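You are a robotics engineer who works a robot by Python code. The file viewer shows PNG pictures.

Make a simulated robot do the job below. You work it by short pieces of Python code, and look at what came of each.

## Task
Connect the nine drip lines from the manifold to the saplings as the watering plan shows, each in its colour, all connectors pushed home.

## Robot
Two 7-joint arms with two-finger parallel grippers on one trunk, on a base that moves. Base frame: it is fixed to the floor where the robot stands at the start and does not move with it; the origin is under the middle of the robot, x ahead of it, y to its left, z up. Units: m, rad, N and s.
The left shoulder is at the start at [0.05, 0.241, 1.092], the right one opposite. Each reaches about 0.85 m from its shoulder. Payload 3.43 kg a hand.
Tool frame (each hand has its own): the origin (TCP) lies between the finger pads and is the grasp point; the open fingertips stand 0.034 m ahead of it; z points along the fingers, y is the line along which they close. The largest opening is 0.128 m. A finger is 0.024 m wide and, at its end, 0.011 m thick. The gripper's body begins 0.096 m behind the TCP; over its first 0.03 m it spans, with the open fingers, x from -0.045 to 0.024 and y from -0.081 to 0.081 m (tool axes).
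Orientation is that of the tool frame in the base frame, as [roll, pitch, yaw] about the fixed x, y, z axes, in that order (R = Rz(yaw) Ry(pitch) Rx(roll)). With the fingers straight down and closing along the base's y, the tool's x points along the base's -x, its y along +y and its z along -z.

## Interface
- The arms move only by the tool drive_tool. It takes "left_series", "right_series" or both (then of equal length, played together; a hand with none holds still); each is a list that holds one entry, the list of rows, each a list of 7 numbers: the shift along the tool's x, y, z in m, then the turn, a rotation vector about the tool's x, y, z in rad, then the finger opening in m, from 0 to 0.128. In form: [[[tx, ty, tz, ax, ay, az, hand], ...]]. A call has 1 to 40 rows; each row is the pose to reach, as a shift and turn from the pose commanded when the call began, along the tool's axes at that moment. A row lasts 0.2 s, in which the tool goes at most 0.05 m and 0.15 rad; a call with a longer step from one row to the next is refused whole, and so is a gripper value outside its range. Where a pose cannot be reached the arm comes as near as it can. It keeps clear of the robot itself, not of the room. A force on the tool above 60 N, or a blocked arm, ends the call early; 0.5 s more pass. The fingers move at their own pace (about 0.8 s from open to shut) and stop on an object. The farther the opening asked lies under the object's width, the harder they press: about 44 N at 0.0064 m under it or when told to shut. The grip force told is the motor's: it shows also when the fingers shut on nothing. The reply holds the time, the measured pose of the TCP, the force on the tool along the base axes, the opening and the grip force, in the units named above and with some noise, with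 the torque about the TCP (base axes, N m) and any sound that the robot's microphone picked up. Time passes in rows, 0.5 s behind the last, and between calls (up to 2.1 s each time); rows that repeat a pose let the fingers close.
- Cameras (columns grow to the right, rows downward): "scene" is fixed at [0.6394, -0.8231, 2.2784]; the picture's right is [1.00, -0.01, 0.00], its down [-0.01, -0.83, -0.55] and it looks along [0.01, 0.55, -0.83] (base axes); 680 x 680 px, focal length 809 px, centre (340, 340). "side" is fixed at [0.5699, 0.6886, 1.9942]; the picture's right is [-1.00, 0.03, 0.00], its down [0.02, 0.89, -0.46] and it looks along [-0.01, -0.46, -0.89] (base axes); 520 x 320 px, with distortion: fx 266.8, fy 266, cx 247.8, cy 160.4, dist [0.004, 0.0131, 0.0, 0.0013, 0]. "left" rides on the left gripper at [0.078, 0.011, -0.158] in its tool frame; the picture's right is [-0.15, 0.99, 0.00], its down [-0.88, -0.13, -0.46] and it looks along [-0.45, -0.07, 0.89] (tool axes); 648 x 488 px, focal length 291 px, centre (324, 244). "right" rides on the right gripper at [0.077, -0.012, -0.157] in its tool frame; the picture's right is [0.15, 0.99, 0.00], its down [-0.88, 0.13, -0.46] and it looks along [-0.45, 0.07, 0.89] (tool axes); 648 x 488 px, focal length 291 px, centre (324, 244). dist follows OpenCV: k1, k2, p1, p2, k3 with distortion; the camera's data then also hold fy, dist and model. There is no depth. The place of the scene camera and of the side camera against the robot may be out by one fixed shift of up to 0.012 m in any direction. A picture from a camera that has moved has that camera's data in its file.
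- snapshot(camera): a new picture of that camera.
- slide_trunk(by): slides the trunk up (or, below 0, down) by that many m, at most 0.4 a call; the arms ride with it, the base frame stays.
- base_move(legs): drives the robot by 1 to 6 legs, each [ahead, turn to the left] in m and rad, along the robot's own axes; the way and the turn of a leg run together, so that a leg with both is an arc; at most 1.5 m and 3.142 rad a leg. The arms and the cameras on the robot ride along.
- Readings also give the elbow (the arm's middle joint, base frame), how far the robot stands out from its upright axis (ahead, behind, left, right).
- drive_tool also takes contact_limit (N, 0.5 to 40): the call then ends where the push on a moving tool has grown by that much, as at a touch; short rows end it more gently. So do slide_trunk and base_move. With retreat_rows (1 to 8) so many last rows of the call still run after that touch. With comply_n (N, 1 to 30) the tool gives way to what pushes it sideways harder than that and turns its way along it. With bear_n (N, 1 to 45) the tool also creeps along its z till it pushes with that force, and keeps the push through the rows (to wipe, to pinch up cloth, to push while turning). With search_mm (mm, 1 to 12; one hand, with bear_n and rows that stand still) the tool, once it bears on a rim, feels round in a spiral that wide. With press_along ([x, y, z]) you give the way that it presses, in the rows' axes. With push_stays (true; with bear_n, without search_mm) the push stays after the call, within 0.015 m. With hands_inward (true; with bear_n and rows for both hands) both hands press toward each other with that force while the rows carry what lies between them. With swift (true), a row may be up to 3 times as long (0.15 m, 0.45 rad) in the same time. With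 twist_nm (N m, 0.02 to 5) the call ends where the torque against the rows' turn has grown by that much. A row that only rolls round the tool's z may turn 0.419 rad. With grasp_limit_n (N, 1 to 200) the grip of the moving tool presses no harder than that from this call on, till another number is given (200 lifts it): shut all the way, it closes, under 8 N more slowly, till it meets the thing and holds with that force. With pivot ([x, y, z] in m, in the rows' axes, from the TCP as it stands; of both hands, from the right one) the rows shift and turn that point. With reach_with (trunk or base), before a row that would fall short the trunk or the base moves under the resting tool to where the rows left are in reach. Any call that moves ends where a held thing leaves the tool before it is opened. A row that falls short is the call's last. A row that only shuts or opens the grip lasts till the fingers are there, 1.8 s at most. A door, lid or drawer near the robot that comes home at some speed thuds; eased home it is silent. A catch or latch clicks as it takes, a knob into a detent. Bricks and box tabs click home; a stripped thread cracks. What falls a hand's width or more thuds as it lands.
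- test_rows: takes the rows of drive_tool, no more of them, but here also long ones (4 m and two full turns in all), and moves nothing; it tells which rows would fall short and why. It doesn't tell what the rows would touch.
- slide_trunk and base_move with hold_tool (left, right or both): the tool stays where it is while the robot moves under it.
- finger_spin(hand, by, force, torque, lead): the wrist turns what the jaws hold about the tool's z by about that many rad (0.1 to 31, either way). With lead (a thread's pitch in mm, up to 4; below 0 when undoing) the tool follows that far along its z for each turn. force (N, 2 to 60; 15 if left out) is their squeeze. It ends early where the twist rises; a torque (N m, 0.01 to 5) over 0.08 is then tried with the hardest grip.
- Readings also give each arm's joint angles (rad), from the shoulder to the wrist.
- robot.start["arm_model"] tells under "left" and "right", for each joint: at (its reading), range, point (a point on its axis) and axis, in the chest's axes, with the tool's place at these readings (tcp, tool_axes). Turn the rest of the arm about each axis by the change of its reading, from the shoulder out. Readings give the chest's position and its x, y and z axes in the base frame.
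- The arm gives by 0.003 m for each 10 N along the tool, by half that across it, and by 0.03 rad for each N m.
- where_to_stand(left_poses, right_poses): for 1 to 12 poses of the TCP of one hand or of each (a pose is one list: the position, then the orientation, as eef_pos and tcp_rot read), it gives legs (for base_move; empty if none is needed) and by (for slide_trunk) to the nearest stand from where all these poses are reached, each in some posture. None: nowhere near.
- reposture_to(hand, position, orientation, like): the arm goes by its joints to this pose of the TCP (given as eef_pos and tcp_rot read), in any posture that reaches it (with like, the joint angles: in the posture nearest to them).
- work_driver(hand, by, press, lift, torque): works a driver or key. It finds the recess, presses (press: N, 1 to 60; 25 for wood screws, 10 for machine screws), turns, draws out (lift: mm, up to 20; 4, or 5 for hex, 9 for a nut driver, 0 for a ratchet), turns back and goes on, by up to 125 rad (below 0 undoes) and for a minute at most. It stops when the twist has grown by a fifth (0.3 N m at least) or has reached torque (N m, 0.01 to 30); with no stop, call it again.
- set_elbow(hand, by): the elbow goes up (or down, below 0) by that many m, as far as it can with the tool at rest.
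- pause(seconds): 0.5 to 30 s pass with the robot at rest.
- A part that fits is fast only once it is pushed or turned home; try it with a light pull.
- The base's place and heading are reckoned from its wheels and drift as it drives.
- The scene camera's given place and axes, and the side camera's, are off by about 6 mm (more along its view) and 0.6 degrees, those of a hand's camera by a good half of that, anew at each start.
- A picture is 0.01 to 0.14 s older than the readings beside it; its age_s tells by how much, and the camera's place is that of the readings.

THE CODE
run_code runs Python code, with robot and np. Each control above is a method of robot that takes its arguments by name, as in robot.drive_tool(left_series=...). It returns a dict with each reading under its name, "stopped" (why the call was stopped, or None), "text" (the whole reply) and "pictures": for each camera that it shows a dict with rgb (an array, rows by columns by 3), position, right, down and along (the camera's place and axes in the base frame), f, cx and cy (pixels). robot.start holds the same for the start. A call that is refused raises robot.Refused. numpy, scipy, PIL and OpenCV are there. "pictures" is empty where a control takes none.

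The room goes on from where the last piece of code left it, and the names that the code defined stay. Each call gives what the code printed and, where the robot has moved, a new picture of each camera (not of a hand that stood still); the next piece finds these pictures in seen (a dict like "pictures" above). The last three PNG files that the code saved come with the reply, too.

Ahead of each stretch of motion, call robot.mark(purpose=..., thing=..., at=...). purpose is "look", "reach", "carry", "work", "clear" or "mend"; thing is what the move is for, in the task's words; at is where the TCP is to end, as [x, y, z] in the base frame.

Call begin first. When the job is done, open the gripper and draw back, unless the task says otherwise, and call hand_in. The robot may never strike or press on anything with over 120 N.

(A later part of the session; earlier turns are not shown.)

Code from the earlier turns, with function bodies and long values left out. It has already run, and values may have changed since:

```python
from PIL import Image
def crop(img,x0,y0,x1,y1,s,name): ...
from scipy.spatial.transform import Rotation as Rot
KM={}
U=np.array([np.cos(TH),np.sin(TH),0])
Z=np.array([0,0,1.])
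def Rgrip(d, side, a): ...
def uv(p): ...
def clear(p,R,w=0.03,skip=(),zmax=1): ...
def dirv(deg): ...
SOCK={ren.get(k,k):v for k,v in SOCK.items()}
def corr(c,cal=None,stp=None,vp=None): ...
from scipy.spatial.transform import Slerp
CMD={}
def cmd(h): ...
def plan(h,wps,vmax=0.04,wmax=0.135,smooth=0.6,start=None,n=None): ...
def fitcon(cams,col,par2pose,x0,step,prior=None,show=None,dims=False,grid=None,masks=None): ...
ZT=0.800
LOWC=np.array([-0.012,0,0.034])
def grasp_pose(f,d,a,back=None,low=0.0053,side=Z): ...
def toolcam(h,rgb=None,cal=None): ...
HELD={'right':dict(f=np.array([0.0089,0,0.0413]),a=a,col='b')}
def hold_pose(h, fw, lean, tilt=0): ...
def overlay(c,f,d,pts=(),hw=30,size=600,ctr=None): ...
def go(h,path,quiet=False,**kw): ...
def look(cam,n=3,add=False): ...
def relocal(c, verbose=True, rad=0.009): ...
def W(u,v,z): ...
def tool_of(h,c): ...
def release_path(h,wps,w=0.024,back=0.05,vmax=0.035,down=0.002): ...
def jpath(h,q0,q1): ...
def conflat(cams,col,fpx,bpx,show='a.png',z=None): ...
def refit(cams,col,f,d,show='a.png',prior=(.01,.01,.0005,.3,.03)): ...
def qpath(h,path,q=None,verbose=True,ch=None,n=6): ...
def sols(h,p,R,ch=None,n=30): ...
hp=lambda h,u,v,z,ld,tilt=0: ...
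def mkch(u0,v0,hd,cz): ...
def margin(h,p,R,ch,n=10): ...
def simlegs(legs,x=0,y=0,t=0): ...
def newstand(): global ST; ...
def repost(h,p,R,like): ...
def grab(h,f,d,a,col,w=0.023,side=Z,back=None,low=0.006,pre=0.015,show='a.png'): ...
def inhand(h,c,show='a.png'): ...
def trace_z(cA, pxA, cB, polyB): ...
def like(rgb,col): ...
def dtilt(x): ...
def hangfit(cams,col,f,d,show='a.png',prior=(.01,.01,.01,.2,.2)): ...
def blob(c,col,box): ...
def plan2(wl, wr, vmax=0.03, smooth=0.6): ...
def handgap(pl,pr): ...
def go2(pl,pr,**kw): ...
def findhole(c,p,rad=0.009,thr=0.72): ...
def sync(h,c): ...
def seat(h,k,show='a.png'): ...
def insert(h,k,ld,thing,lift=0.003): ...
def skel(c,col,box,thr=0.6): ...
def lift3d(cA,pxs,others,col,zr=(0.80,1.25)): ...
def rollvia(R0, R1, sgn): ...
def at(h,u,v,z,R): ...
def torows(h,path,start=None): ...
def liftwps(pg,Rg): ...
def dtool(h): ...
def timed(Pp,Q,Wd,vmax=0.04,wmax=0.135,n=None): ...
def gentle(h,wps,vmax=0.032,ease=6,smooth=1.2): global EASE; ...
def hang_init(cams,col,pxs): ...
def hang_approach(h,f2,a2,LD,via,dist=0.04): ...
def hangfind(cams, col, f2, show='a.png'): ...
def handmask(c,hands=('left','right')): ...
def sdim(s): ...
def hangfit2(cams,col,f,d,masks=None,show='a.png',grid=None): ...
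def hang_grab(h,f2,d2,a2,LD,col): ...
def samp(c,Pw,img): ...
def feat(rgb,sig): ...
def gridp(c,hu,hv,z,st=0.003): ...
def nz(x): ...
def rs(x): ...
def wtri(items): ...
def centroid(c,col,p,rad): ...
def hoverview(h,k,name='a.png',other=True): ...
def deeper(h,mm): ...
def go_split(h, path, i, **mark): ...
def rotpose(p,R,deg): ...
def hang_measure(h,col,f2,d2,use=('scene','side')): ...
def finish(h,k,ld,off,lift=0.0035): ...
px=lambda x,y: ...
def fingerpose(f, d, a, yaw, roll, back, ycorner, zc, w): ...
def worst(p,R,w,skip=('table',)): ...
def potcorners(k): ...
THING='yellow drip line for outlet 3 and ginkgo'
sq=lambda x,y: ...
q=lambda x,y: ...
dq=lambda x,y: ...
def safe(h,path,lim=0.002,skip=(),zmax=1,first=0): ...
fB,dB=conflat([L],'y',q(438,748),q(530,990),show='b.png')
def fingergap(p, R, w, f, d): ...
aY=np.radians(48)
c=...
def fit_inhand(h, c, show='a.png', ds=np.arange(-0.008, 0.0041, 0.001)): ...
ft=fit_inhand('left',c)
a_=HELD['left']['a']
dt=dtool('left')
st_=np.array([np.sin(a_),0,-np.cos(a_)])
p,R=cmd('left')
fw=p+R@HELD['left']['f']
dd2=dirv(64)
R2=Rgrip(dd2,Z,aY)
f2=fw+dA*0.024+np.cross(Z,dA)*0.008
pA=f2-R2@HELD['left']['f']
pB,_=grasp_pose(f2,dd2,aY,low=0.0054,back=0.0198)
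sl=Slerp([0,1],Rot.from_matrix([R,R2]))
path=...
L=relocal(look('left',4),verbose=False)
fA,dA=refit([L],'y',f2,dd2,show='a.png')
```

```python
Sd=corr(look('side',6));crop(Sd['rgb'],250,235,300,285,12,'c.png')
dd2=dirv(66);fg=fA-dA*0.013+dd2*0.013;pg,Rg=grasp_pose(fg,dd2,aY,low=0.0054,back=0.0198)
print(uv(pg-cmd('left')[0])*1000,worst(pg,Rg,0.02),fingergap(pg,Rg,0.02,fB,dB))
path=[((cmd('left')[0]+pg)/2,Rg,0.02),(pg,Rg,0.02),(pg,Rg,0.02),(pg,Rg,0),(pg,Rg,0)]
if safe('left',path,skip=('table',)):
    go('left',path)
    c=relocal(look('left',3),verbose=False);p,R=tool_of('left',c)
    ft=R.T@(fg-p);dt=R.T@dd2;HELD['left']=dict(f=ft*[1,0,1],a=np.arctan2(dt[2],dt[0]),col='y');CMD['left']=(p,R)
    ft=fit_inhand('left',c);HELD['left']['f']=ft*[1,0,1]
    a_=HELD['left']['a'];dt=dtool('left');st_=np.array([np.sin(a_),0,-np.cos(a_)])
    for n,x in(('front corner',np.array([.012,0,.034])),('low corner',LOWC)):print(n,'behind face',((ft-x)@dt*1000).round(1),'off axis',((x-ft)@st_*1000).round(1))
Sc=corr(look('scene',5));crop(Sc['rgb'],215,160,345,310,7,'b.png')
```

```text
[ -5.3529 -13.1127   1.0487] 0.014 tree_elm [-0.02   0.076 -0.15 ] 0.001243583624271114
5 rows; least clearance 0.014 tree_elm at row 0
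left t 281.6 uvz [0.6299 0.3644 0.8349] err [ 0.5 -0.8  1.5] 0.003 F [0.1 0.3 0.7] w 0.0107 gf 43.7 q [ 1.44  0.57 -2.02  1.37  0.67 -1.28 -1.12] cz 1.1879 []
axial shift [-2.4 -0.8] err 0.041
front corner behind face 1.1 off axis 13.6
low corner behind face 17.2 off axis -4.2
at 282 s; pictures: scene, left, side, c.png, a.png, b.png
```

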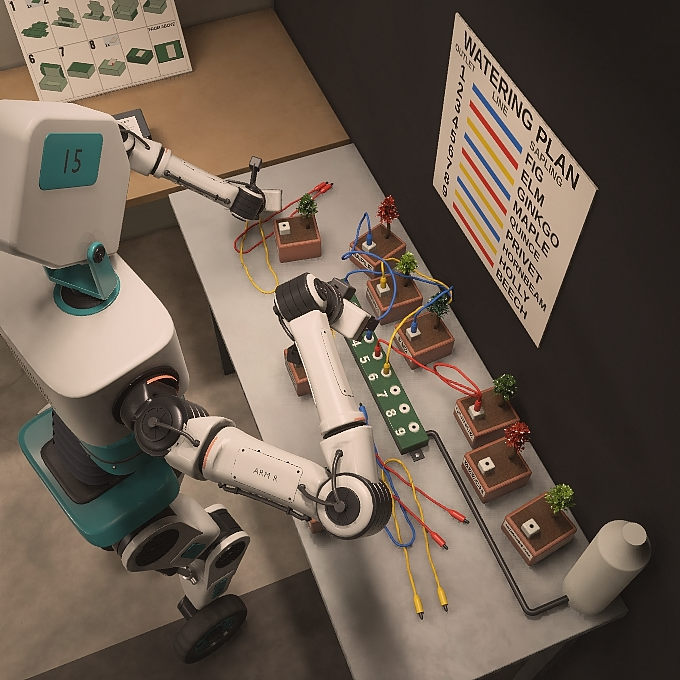

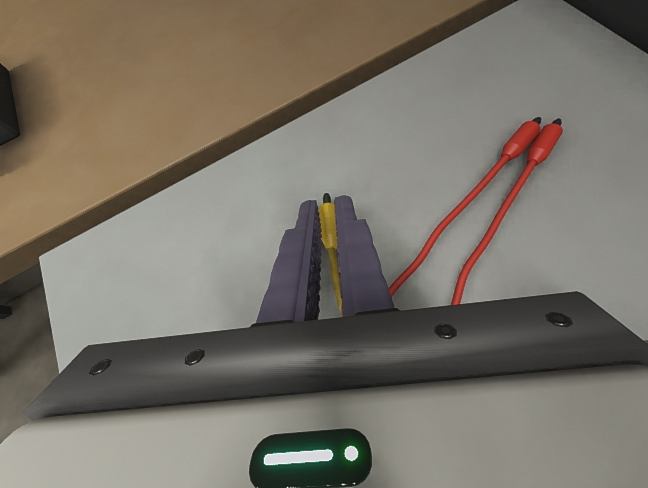

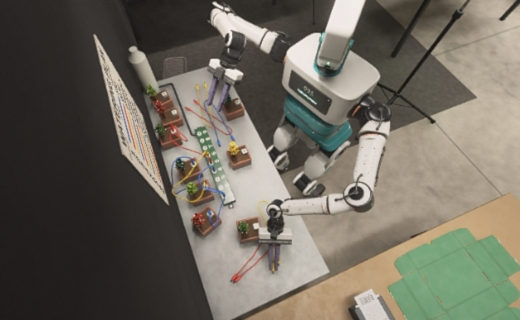

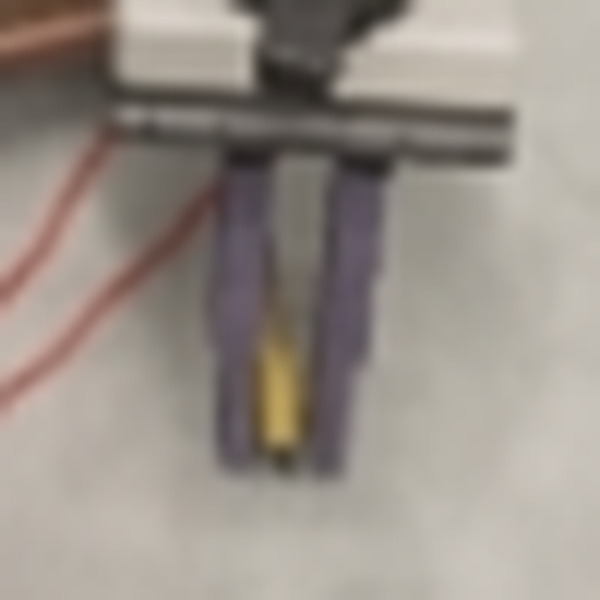

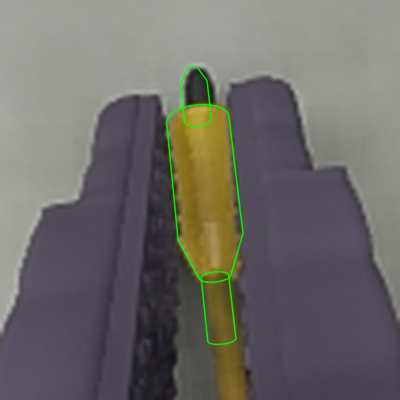

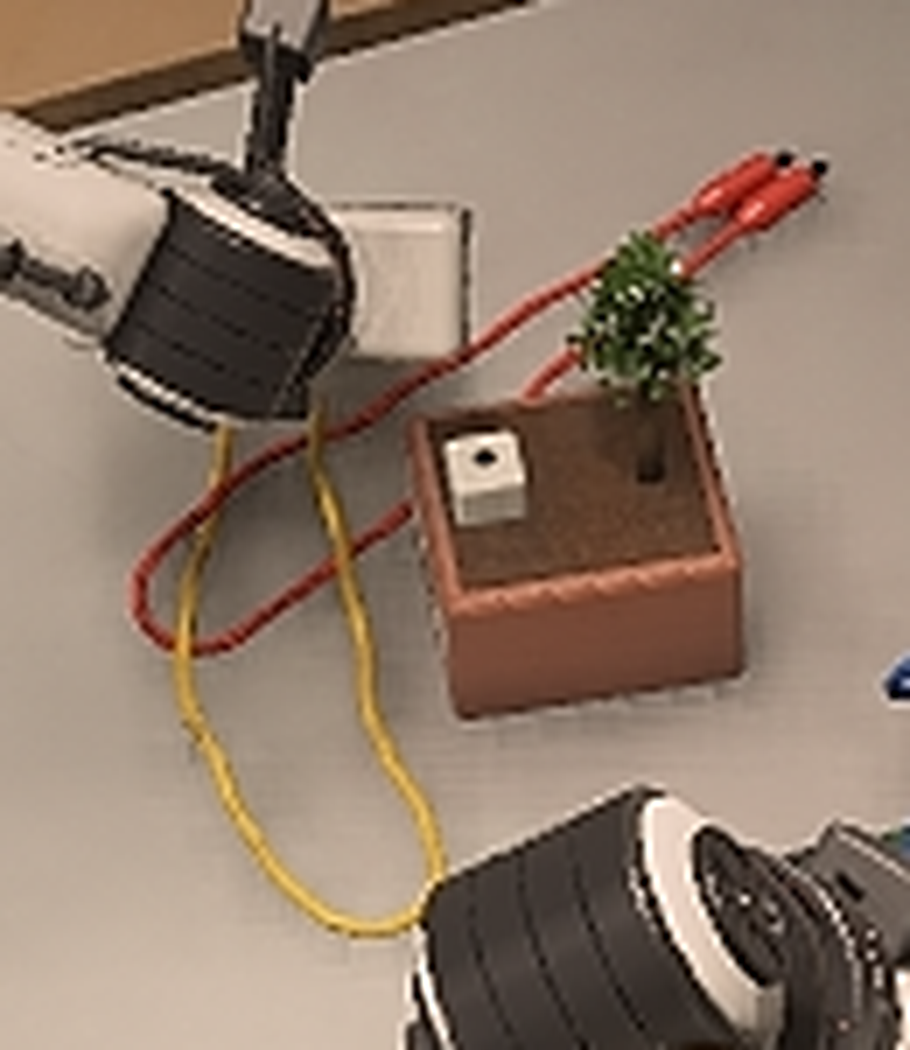

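```python
p,R=cmd('left');R3=hp('left',0,0,0,100,0)[1];sl=Slerp([0,1],Rot.from_matrix([R,R3]))
wps=[(p+Z*0.05-U*0.012,sl(0.08).as_matrix(),0),at('left',0.565,0.28,0.98,sl(0.55).as_matrix()),hp('left',0.505,0.08,1.08,100,0),hp('left',0.495,0.045,1.24,108,-10),hp('left',0.50,0.05,1.42,112,-20)]
path=gentle('left',wps,vmax=0.03)
qpath('left',path);handgap(path,[(*cmd('right'),0)]*len(path))
robot.mark(purpose='carry',thing=THING+': draw it out of the pile and lift it',at=path[-1][0].tolist())
if safe('left',path,skip=('table',)): go('left',path)
```

```text
[[ 0.    1.41  0.6  -1.96  1.39  0.65 -1.3  -1.14  0.    0.07]
 [ 6.    1.52  0.8  -1.59  1.57  1.11 -1.49 -1.36  0.    0.18]
 [12.    1.65  0.92 -1.38  1.6   1.87 -1.61 -1.17  0.    0.25]
 [18.    1.64  0.99 -1.15  1.79  2.28 -1.44 -0.74  0.    0.18]
 [24.    1.81  0.84 -0.88  1.57  2.35 -1.54 -0.41  0.    0.17]
 [30.    1.93  0.68 -0.74  1.32  2.28 -1.66 -0.31  0.    0.21]] maxerr 0.0 minclear 0.069
hand gap 0.253 tcp dist [0.69 0.68 0.66 0.62 0.58 0.53 0.48 0.43 0.39 0.37 0.37 0.39 0.41 0.44 0.46 0.47]
31 rows; least clearance 0.016 tree_elm at row 0
left t 288.2 uvz [0.4857 0.084  1.4425] err [-0.2 -0.9 -0.4] 0.005 F [ 0.7  0.2 -0.6] w 0.0115 gf 43.9 q [ 2.16  0.79 -1.17  1.31  2.54 -1.52 -0.47] cz 1.1865 []
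at 289 s; pictures: scene, left, side
```

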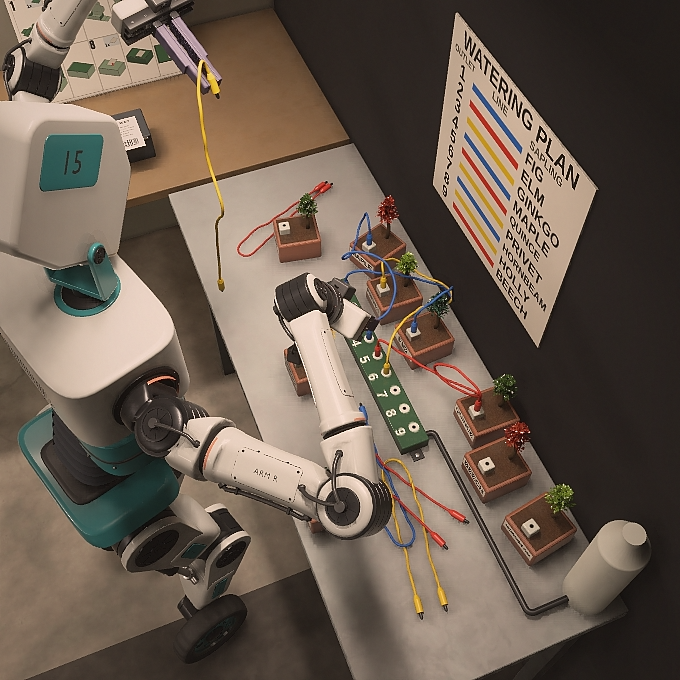

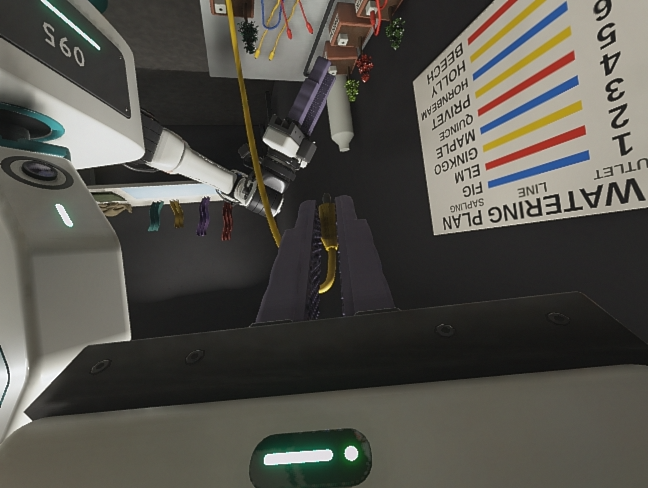

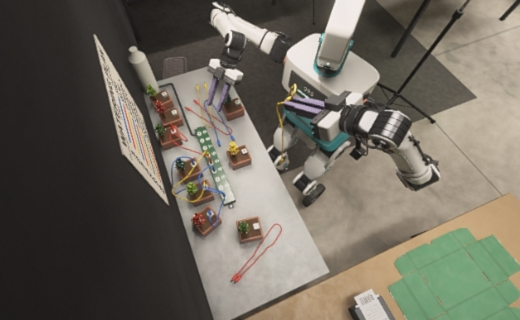

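```python
Sc=corr(look('scene',4));Sd=corr(look('side',4));Rr=relocal(look('right',3))
crop(Sc['rgb'],195,255,255,315,8,'a.png');crop(Sd['rgb'],262,140,302,185,12,'b.png');crop(Rr['rgb'],400,0,648,250,3,'c.png')
```

```text
relocal right 8 [-0.1 -0.8 -0.7 -0.8  1.8 -1.5] res 0.14
at 290 s; pictures: a.png, b.png, c.png
```

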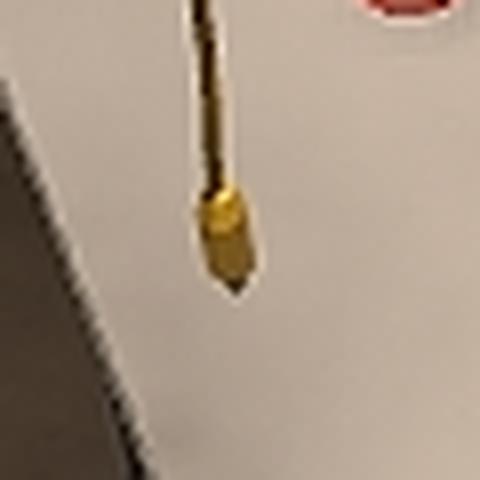

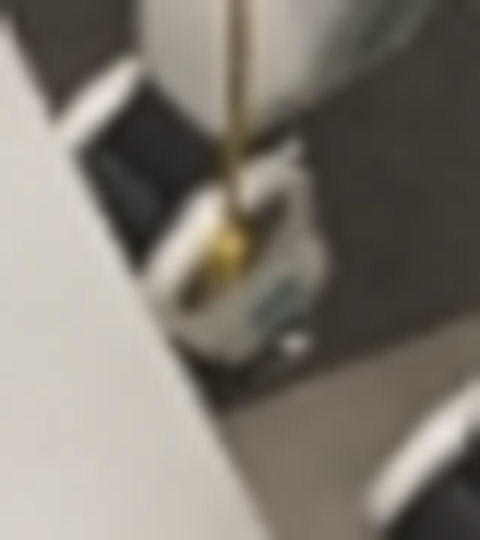

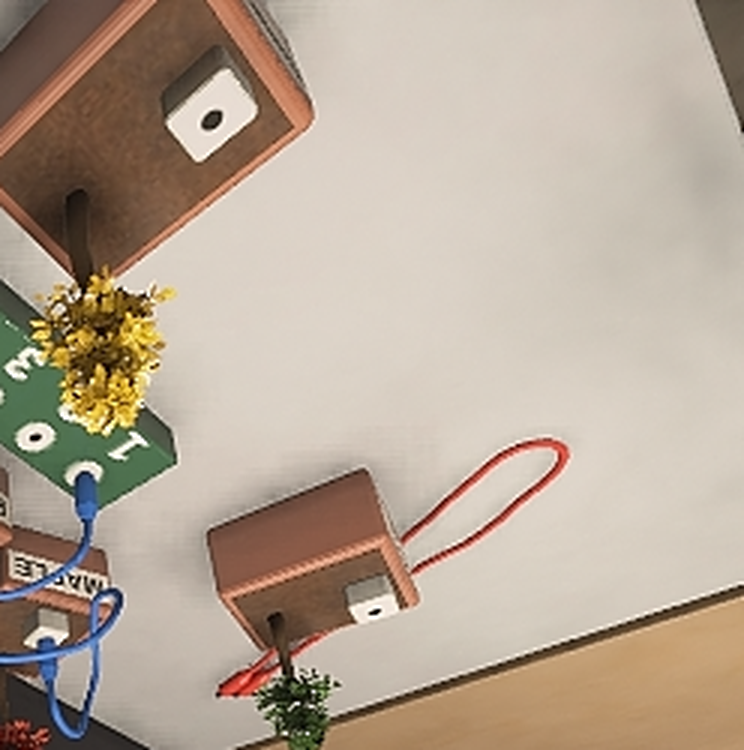

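```python
m,e=wtri([(Sc,(195+227/8-.44,255+240/8-.44),.001),(Sd,(262+226/12-.46,140+255/12-.46),.002)]);print(uv(m),e)
for i in range(4):
    s1=corr(look('scene',1));s2=corr(look('side',1))
    m1,e=wtri([(s1,centroid(s1,'y',m,8),.001),(s2,centroid(s2,'y',m,4),.002)]);print(uv(m1),e)
f2=m1-Z*0.0155
for a2 in(58,):
  for LD in(190,205,220,235,250,265,280):
    pg2,Rg2=grasp_pose(f2,-Z,np.radians(a2),low=0.009,side=dirv(LD))
    path=plan('right',[(pg2,Rg2,0.04)]);o=qpath('right',path,verbose=False);print(LD,o[-1].round(2),o[:,7].max().round(3),o[:,8].min().round(3),worst(pg2,Rg2,0.04,()))
print(KM['right']['rng'].round(2).tolist())
```

```text
[0.449  0.0212 0.9811] [array([-0.2, -0. ]), array([-0.4,  0. ])]
[0.449  0.0226 0.986 ] [array([-0.3, -0. ]), array([-0.5,  0.1])]
[0.4491 0.0228 0.9858] [array([-0.2, -0. ]), array([-0.4,  0. ])]
[0.449  0.0227 0.9859] [array([-0.3, -0. ]), array([-0.5,  0.1])]
[0.449  0.0227 0.9857] [array([-0.3, -0. ]), array([-0.5,  0.1])]
190 [ 2.08 -0.24 -1.75  1.94 -1.62  1.5  -0.82  0.   -0.02] 0.0 -0.02 0.168 pot_ginkgo [ 0.009 -0.028  0.031]
205 [ 2.04 -0.12 -1.74  2.08 -1.76  1.44 -1.01  0.   -0.02] 0.0 -0.021 0.164 pot_ginkgo [ 0.009 -0.028  0.031]
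220 [ 1.97  0.01 -1.72  2.19 -1.88  1.37 -1.25  0.   -0.01] 0.0 -0.01 0.161 pot_ginkgo [ 0.009 -0.028  0.031]
235 [ 1.88  0.16 -1.7   2.26 -1.95  1.28 -1.56  0.    0.01] 0.0 0.012 0.150 tree_ginkgo [ 0.02  -0.076 -0.103]
250 [ 1.8   0.3  -1.66  2.28 -1.95  1.17 -1.93  0.    0.04] 0.0 0.043 0.129 tree_ginkgo [ 0.02  -0.076 -0.103]
265 [ 1.74  0.41 -1.64  2.24 -1.83  1.05 -2.35  0.    0.06] 0.0 0.059 0.117 tree_ginkgo [ 0.02  -0.076 -0.103]
280 [ 1.67  0.46 -1.59  2.15 -1.65  1.01 -2.82  0.    0.08] 0.0 0.075 0.115 tree_ginkgo [ 0.02  -0.076 -0.103]
[[-1.15, 2.97], [-0.4, 2.57], [-2.57, 2.57], [0.03, 2.51], [-2.86, 2.86], [-2.01, 2.01], [-3.0, 3.0]]
at 290 s; pictures: none, as the robot has not moved
```

```python
def hang_approach(h,f2,a2,LD,via,dist=0.04,run=True):
    pg2,Rg2=grasp_pose(f2,-Z,a2,low=0.009,side=dirv(LD));up2=Rg2@np.array([np.sin(a2),0,-np.cos(a2)])
    Rm=Slerp([0,1],Rot.from_matrix([cmd(h)[1],Rg2]))(0.75).as_matrix()
    path=plan(h,[(pg2+up2*0.07+via,Rm,0.04),(pg2+up2*dist+Z*0.006,Rg2,0.04)],vmax=0.035)
    qpath(h,path,n=4);o='left' if h=='right' else 'right';handgap(path,[(*cmd(o),0)]*len(path))
    if not run: return safe(h,path,0.008)
    robot.mark(purpose='reach',thing=THING+', second connector',at=pg2.tolist())
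    if safe(h,path,0.008): go(h,path);return True
f2=W(0.449,0.0215,0.967);a2=np.radians(60);LD=255
hang_approach('right',f2,a2,LD,via=Z*0.05+U*0.01)
```

```text
[[ 0.    2.04  1.17 -1.45  2.35 -1.55  1.49 -2.16  0.    0.09]
 [ 3.    2.    0.97 -1.46  2.47 -1.58  1.4  -2.02  0.    0.04]
 [ 6.    1.97  0.66 -1.51  2.48 -1.66  1.31 -1.89  0.    0.02]
 [10.    1.83  0.43 -1.66  2.38 -1.86  1.14 -2.04  0.    0.03]] maxerr 0.004 minclear 0.01
hand gap 0.248 tcp dist [0.46 0.43 0.42 0.41 0.43 0.45]
11 rows; least clearance 0.078 tree_ginkgo at row 4
right t 292.2 uvz [ 0.4365 -0.0377  1.0104] err [ 2.7 -2.8 -1. ] 0.013 F [ 0.6 -0.4  0.1] w 0.0394 gf 0.1 q [ 1.79  0.45 -1.64  2.4  -1.89  1.17 -2.06] cz 1.1862 []
at 292 s; pictures: scene, right, side
```

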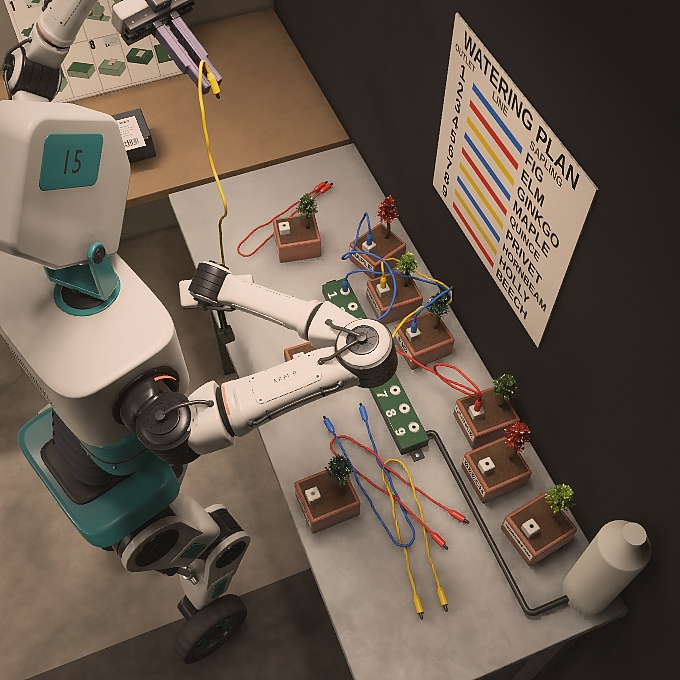

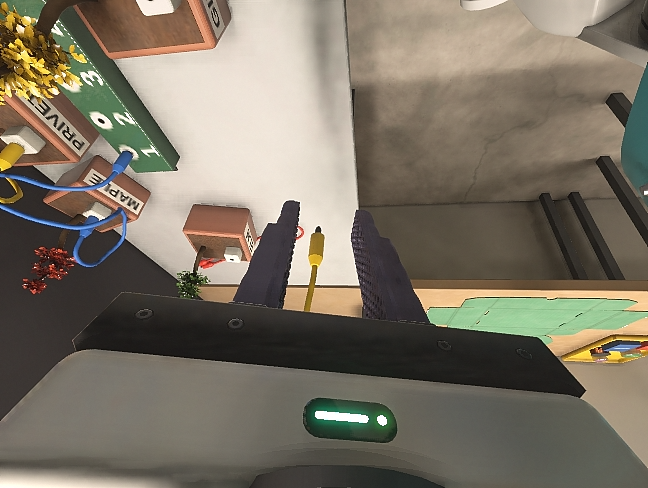

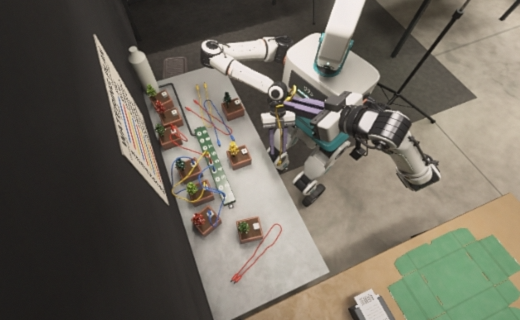

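```python
f2n,d2=hang_measure('right','y',f2,-Z,use=('side',))
f2m,d2m=hang_measure('right','y',f2n,d2,use=('side',))
```

```text
relocal right 2 [ 0.2  0.8  0.3  1.6 -0.9  0.3] res 0.1
f [0.4544 0.0237 0.9658] d [ 0.0031  0.0024 -1.    ] scale 0.995 err 0.009
f [0.4545 0.0244 0.9654] [array([0.1, 0. ]), array([-0.3,  0. ])]
relocal right 2 [ 0.2  0.8  0.3  1.6 -0.9  0.3] res 0.1
f [0.4545 0.0242 0.9655] d [ 0.0034  0.0049 -1.    ] scale 0.999 err 0.009
f [0.4547 0.0253 0.9648] [array([0.1, 0. ]), array([-0.3,  0. ])]
at 292 s; pictures: b.png
```

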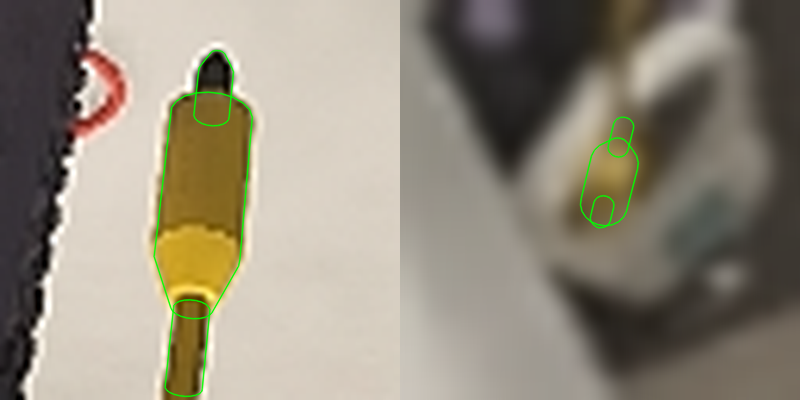

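```python
v_=f2m-(cmd('right')[0]+cmd('right')[1]@toolcam('right')['position']);v_/=np.linalg.norm(v_)
f2g=f2m+v_*0.001
r=hang_grab('right',f2g,d2m,a2,LD,'y')
```

```text
right t 294.5 uvz [0.4503 0.0069 1.0036] err [ 0.3 -1.2  1. ] 0.009 F [-0.1 -0.2 -0.5] w 0.0113 gf 44.2 q [ 1.75  0.34 -1.65  2.22 -1.89  1.14 -2.12] cz 1.1862 []
relocal right 3 [ 0.   0.2  0.5  1.1 -0.7  0.5] res 0.03
in hand [ 3.0261  0.6238 43.0102] 60.1
at 295 s; pictures: scene, right, side, a.png
```

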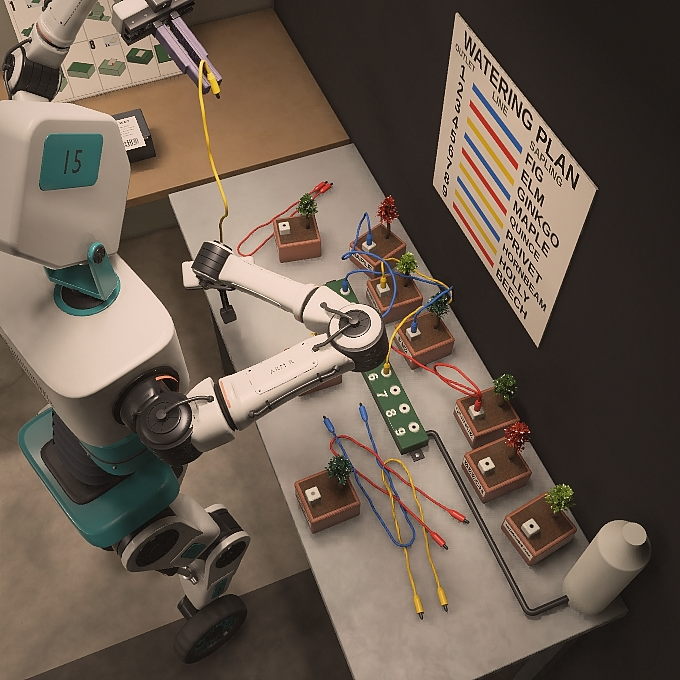

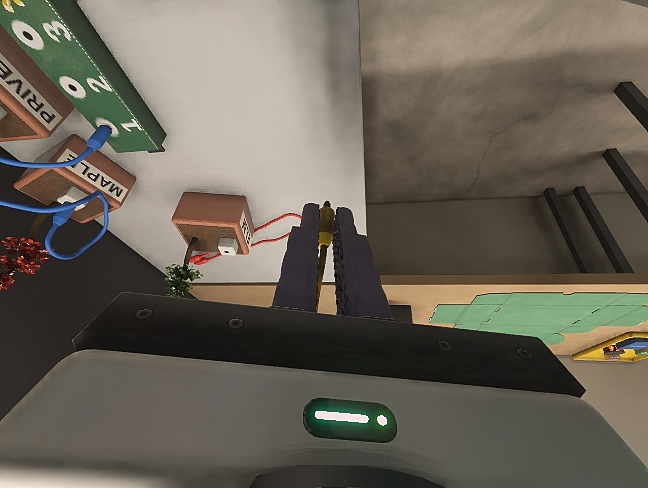

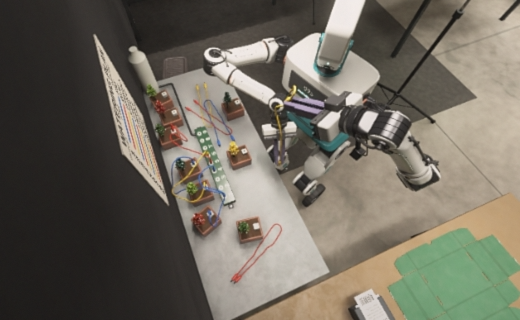

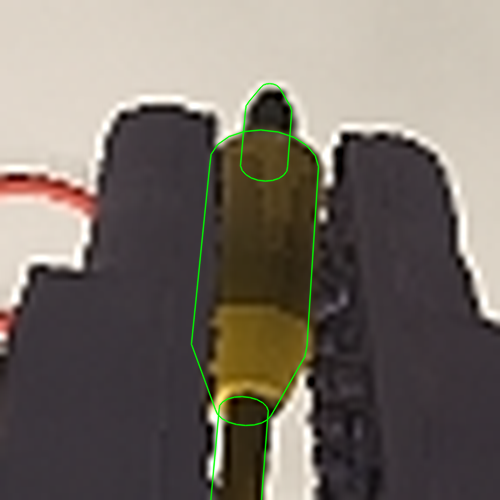

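```python
def safe2(pl,pr,lim=0.003,skip=()):
    good=True
    for h,path in(('left',pl),('right',pr)):
        cl=[clear(p,R,max(w,0.012),skip) for p,R,w in path];i=int(np.argmin([c[0] for c in cl]));print(h,len(path),'rows; least %.3f %s at %d; last %.3f %s'%(*cl[i],i,*cl[-1]))
        o=qpath(h,path,n=5);good&=cl[i][0]>lim
    handgap(pl,pr)
    print('connector distance',np.round([np.linalg.norm(a[0]+a[1]@HELD['left']['f']-b[0]-b[1]@HELD['right']['f']) for a,b in zip(pl,pr)][::2],2))
    return good
hv=lambda h,k,ld,z=0.026:(*hold_pose(h,SOCK[k]+Z*z,ld),0)
wl=[hp('left',0.58,0.12,1.33,115,-14),hp('left',0.68,0.07,1.12,122,-4),hp('left',0.705,-0.045,0.95,124,0),hv('left','m3',124)]
wr=[hp('right',0.49,-0.11,1.09,240),hp('right',0.62,-0.29,1.15,218),hp('right',0.67,-0.34,1.13,212),hp('right',0.67,-0.33,1.11,212)]
pl,pr=plan2(wl,wr,vmax=0.03)
print(safe2(pl,pr))
```

```text
left 26 rows; least 0.028 manifold at 25; last 0.028 manifold
[[ 0.    2.1   0.78 -1.1   1.31  2.49 -1.54 -0.45  0.    0.21]
 [ 6.    1.86  0.72 -0.98  1.19  2.23 -1.65 -0.61  0.    0.24]
 [12.    1.61  0.66 -1.06  1.36  1.98 -1.41 -0.59  0.    0.24]
 [18.    1.4   0.52 -1.19  1.47  1.7  -1.15 -0.45  0.    0.21]
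 [25.    1.15  0.32 -1.3   1.32  1.46 -0.91 -0.47  0.    0.11]] maxerr 0.0 minclear 0.11
right 26 rows; least 0.121 tree_ginkgo at 0; last 0.181 tree_holly
[[ 0.    1.78  0.37 -1.64  2.25 -1.86  1.15 -2.11  0.    0.06]
 [ 6.    2.04  0.8  -1.39  2.42 -1.39  1.36 -2.15  0.    0.03]
 [12.    2.08  1.23 -1.32  2.28 -1.29  1.59 -2.43  0.    0.09]
 [18.    2.02  1.37 -1.32  2.15 -1.38  1.65 -2.58  0.    0.16]
 [25.    1.93  1.41 -1.33  2.15 -1.46  1.58 -2.59  0.    0.18]] maxerr 0.0 minclear 0.025
hand gap 0.223 tcp dist [0.44 0.39 0.37 0.36 0.36 0.36 0.38 0.39 0.39 0.38 0.38 0.38 0.39]
connector distance [0.44 0.39 0.36 0.34 0.32 0.32 0.34 0.36 0.35 0.35 0.35 0.35 0.36]
True
at 295 s; pictures: none, as the robot has not moved
```

```python
robot.mark(purpose='carry',thing='yellow drip line to outlet 3',at=pl[-1][0].tolist())
go2(pl,pr)
c,Sc,co=hoverview('left','m3')
```

```text
left t 300.2 uvz [ 0.7    -0.0456  0.8892] err [ 0.7  0.2 -1.9] F [0.3 0.4 0.7] w 0.0115 q [ 1.43  0.33 -1.75  1.32  1.82 -0.63 -0.49]
right t 300.2 uvz [ 0.6523 -0.3391  1.1483] err [-1.8  0.8 -0.5] F [ 0.4  0.6 -0.4] w 0.0113 q [ 2.    1.41 -1.4   2.17 -1.46  1.57 -2.58]
[]
left 6 {'m2': (-0.4, -0.5), 'm3': (-0.1, -0.7), 'm7': (0.1, -0.7), 'm8': (0.2, -0.7), 'm9': (0.2, -0.7), 'ginkgo': (2.3, -0.6)}
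relocal left 6 [-1.   0.6  0.9  0.5 -2.4 -0.3] res 0.14
f-sock [ 0.2719 -0.1221 25.4769] dir [ 0.0033  0.0014 -1.    ]
relocal right 7 [-0.   0.3 -0.5  0.4  1.  -2.3] res 0.06
at 300 s; pictures: scene, right, left, side, a.png
```

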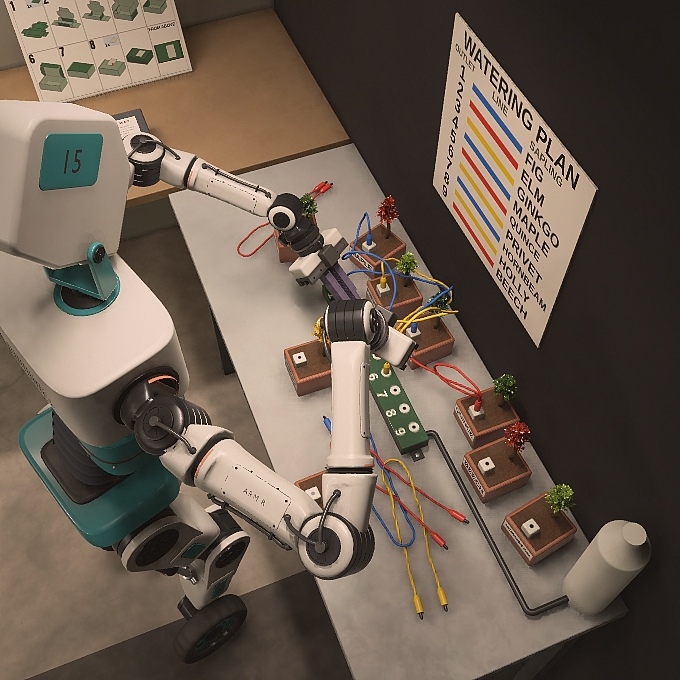

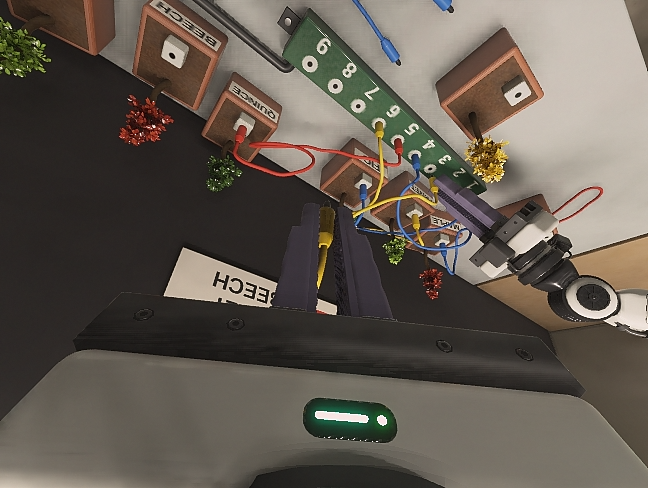

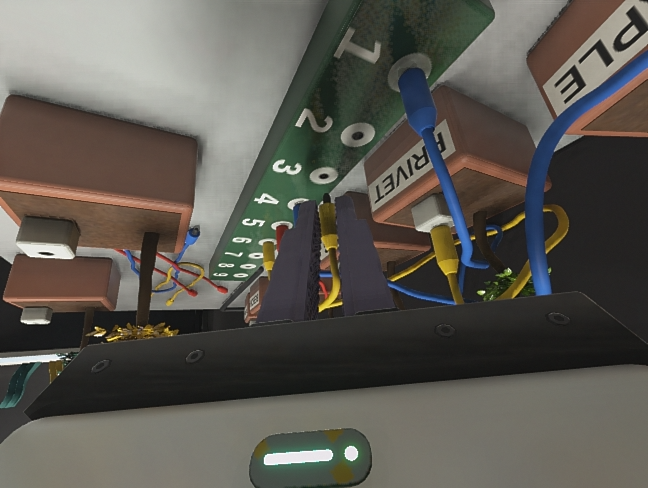

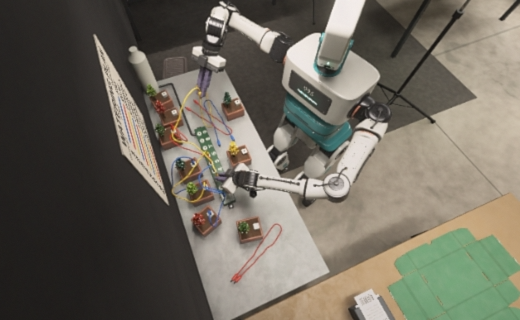

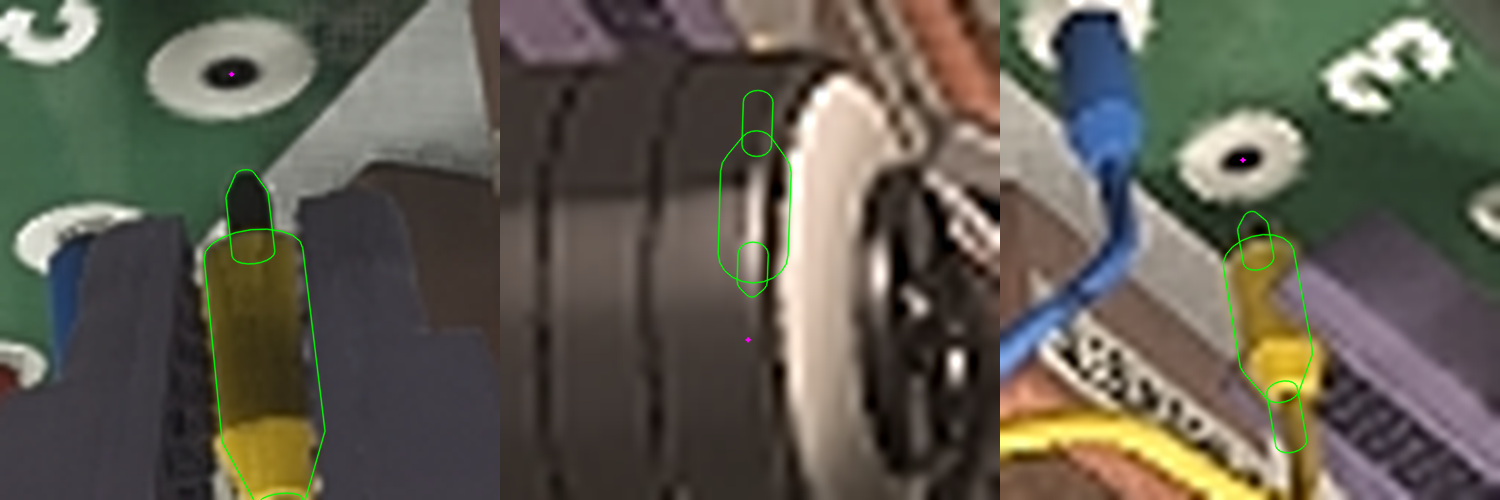

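```python
def repitch(h,deg):
    H=HELD[h];tip=H['f']+dtool(h)*0.011;H['a']+=np.radians(deg);H['f']=tip-dtool(h)*0.011
repitch('left',3)
pi_,Ri=hold_pose('left',SOCK['m3'],124);print(worst(pi_,Ri,0.012,('manifold',)),worst(pi_,Ri,0.024,('manifold',)))
insert('left','m3',124,'yellow drip line connector into outlet 3')
```

```text
0.026 plug_m1 [ 0.009  0.02  -0.06 ] 0.021 plug_m1 [ 0.009  0.026 -0.06 ]
left t 301.9 uvz [ 0.7022 -0.0481  0.8718] err [ 1.5 -0.3  0.3] 0.005 F [-0.1  0.5  3.1] w 0.0115 gf 44.1 q [ 1.41  0.28 -1.76  1.25  1.82 -0.67 -0.5 ] cz 1.1867 []
left t 304.6 uvz [ 0.7005 -0.0479  0.8657] err [-0.2 -0.2 -3.8] 0.009 F [ 2.  -1.4 -6.3] w 0.0115 gf 43.8 q [ 1.42  0.27 -1.78  1.25  1.83 -0.66 -0.5 ] cz 1.185 ['heard: snap']
seated
at 305 s; pictures: scene, left, side
```

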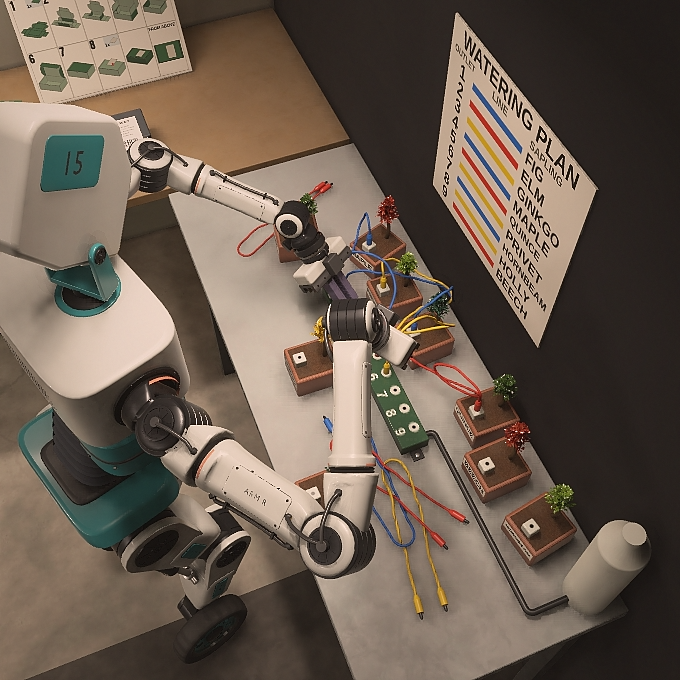

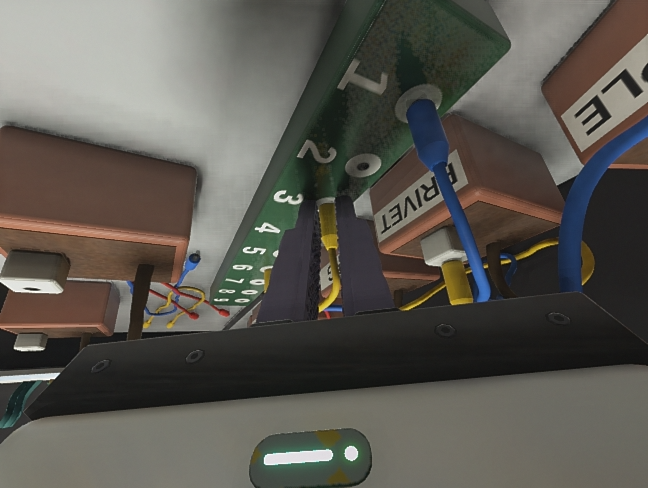

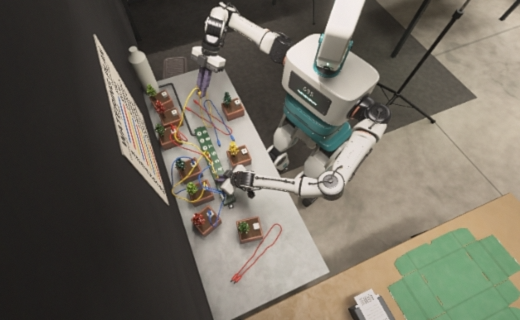

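```python
p,R=cmd('left')
wps=[(p-R[:,2]*0.10+Z*0.03-U*0.005,R,0.03),(*hp('left',0.62,0.08,1.08,118)[:2],0.03),(*hp('left',0.60,0.24,1.12,100)[:2],0.03)]
path=release_path('left',wps,back=0.045,down=0.003)
qpath('left',path,n=4)
robot.mark(purpose='clear',thing='yellow drip line at outlet 3',at=path[-1][0].tolist())
if safe('left',path,skip=('plug_m3','manifold')): go('left',path)
for LD in(150,160,170):
    wps=[hp('right',0.585,-0.23,1.12,195),hp('right',0.54,-0.15,1.04,LD+5),hp('right',0.545,-0.136,0.96,LD),hv('right','ginkgo',LD)]
    path=plan('right',wps,vmax=0.03);qpath('right',path,n=4);print(LD,safe('right',path))
```

```text
[[ 0.    1.4   0.29 -1.75  1.27  1.78 -0.67 -0.48  0.    0.1 ]
 [ 5.    1.46  0.53 -1.53  1.55  1.71 -0.91 -0.38  0.    0.17]
 [10.    1.58  0.75 -1.27  1.57  1.96 -1.31 -0.59  0.    0.24]
 [16.    1.72  0.66 -1.24  0.78  2.07 -1.9  -1.37  0.    0.23]] maxerr 0.0 minclear 0.104
17 rows; least clearance 0.021 plug_m1 at row 0
left t 308.4 uvz [0.5976 0.2635 1.1569] err [ 1.9 -1.3  1.1] 0.002 F [-0.8 -0.3 -1.5] w 0.0297 gf 0.0 q [ 1.81  0.66 -1.46  0.76  2.23 -1.84 -1.41] cz 1.1873 []
[[ 0.    1.99  1.38 -1.39  2.18 -1.46  1.58 -2.51  0.    0.17]
 [ 5.    2.17  0.86 -1.5   2.35 -1.44  1.72 -1.49  0.    0.03]
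 [10.    2.21  0.25 -1.83  2.13 -1.38  1.62 -0.62  0.    0.07]
 [15.    1.98  0.1  -2.04  2.06 -1.6   1.5  -0.41  0.    0.09]] maxerr 0.0 minclear 0.031
16 rows; least clearance 0.017 tree_ginkgo at row 14
150 True
[[ 0.    1.99  1.38 -1.39  2.18 -1.46  1.58 -2.51  0.    0.17]
 [ 4.    2.13  0.99 -1.44  2.35 -1.44  1.71 -1.71  0.    0.04]
 [ 9.    2.19  0.33 -1.79  2.22 -1.45  1.61 -0.75  0.    0.05]
 [14.    1.97  0.15 -2.03  2.15 -1.71  1.48 -0.51  0.    0.07]] maxerr 0.0 minclear 0.03
15 rows; least clearance 0.019 tree_ginkgo at row 13
160 True
[[ 0.    1.99  1.38 -1.39  2.18 -1.46  1.58 -2.51  0.    0.17]
 [ 4.    2.13  1.   -1.44  2.35 -1.45  1.7  -1.73  0.    0.04]
 [ 9.    2.16  0.4  -1.76  2.3  -1.53  1.59 -0.88  0.    0.03]
 [14.    1.96  0.22 -2.02  2.24 -1.81  1.47 -0.62  0.    0.05]] maxerr 0.0 minclear 0.027
15 rows; least clearance 0.021 tree_ginkgo at row 13
170 True
at 308 s; pictures: scene, left, side
```

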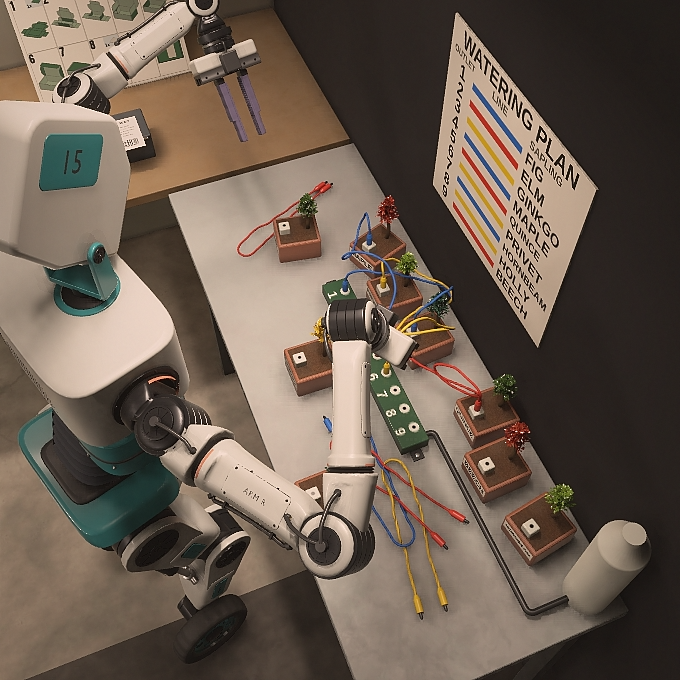

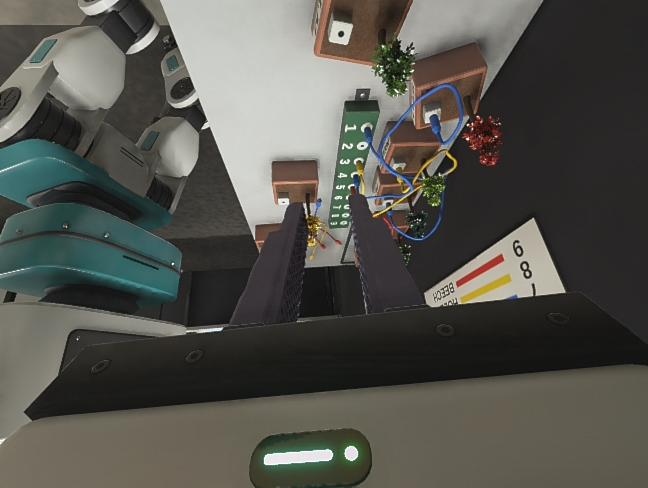

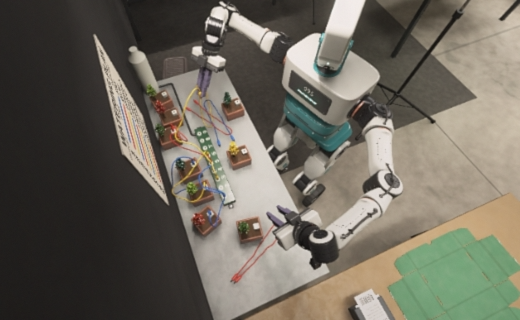

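```python
LD=165
wps=[hp('right',0.585,-0.23,1.12,195),hp('right',0.54,-0.15,1.04,LD+5),hp('right',0.545,-0.136,0.96,LD),hv('right','ginkgo',LD)]
path=plan('right',wps,vmax=0.028)
robot.mark(purpose='carry',thing='yellow drip line to the ginkgo',at=path[-1][0].tolist())
if safe('right',path): go('right',path)
c,Sc,co=hoverview('right','ginkgo')
Sd=corr(look('side',6));p,R=cmd('right');fw=p+R@HELD['right']['f'];Image.fromarray(overlay(Sd,fw,R@dtool('right'),[SOCK['ginkgo']],hw=12,size=500)).save('b.png')
```

```text
16 rows; least clearance 0.021 tree_ginkgo at row 14
right t 312.0 uvz [ 0.5323 -0.1282  0.9444] err [-0.1  2.6 -1.1] 0.007 F [-0.1 -0.8 -0.6] w 0.0113 gf 44.7 q [ 1.86  0.22 -1.95  2.18 -1.82  1.59 -0.58] cz 1.1878 []
right 6 {'m2': (0.1, -1.3), 'm7': (0.1, -1.2), 'm8': (0.2, -1.1), 'm9': (0.1, -1.2), 'ginkgo': (-0.2, -1.5), 'hornbeam': (0.3, -1.2)}
relocal right 6 [ 0.2  0.3  0.6  0.3 -2.5 -0.4] res 0.14
f-sock [ 0.6629  3.0364 24.561 ] dir [ 0.0076 -0.0028 -1.    ]
relocal left 5 [-0.3  0.4 -0.2 -0.1  0.2  0.2] res 0.36
at 312 s; pictures: scene, right, side, a.png, b.png
```

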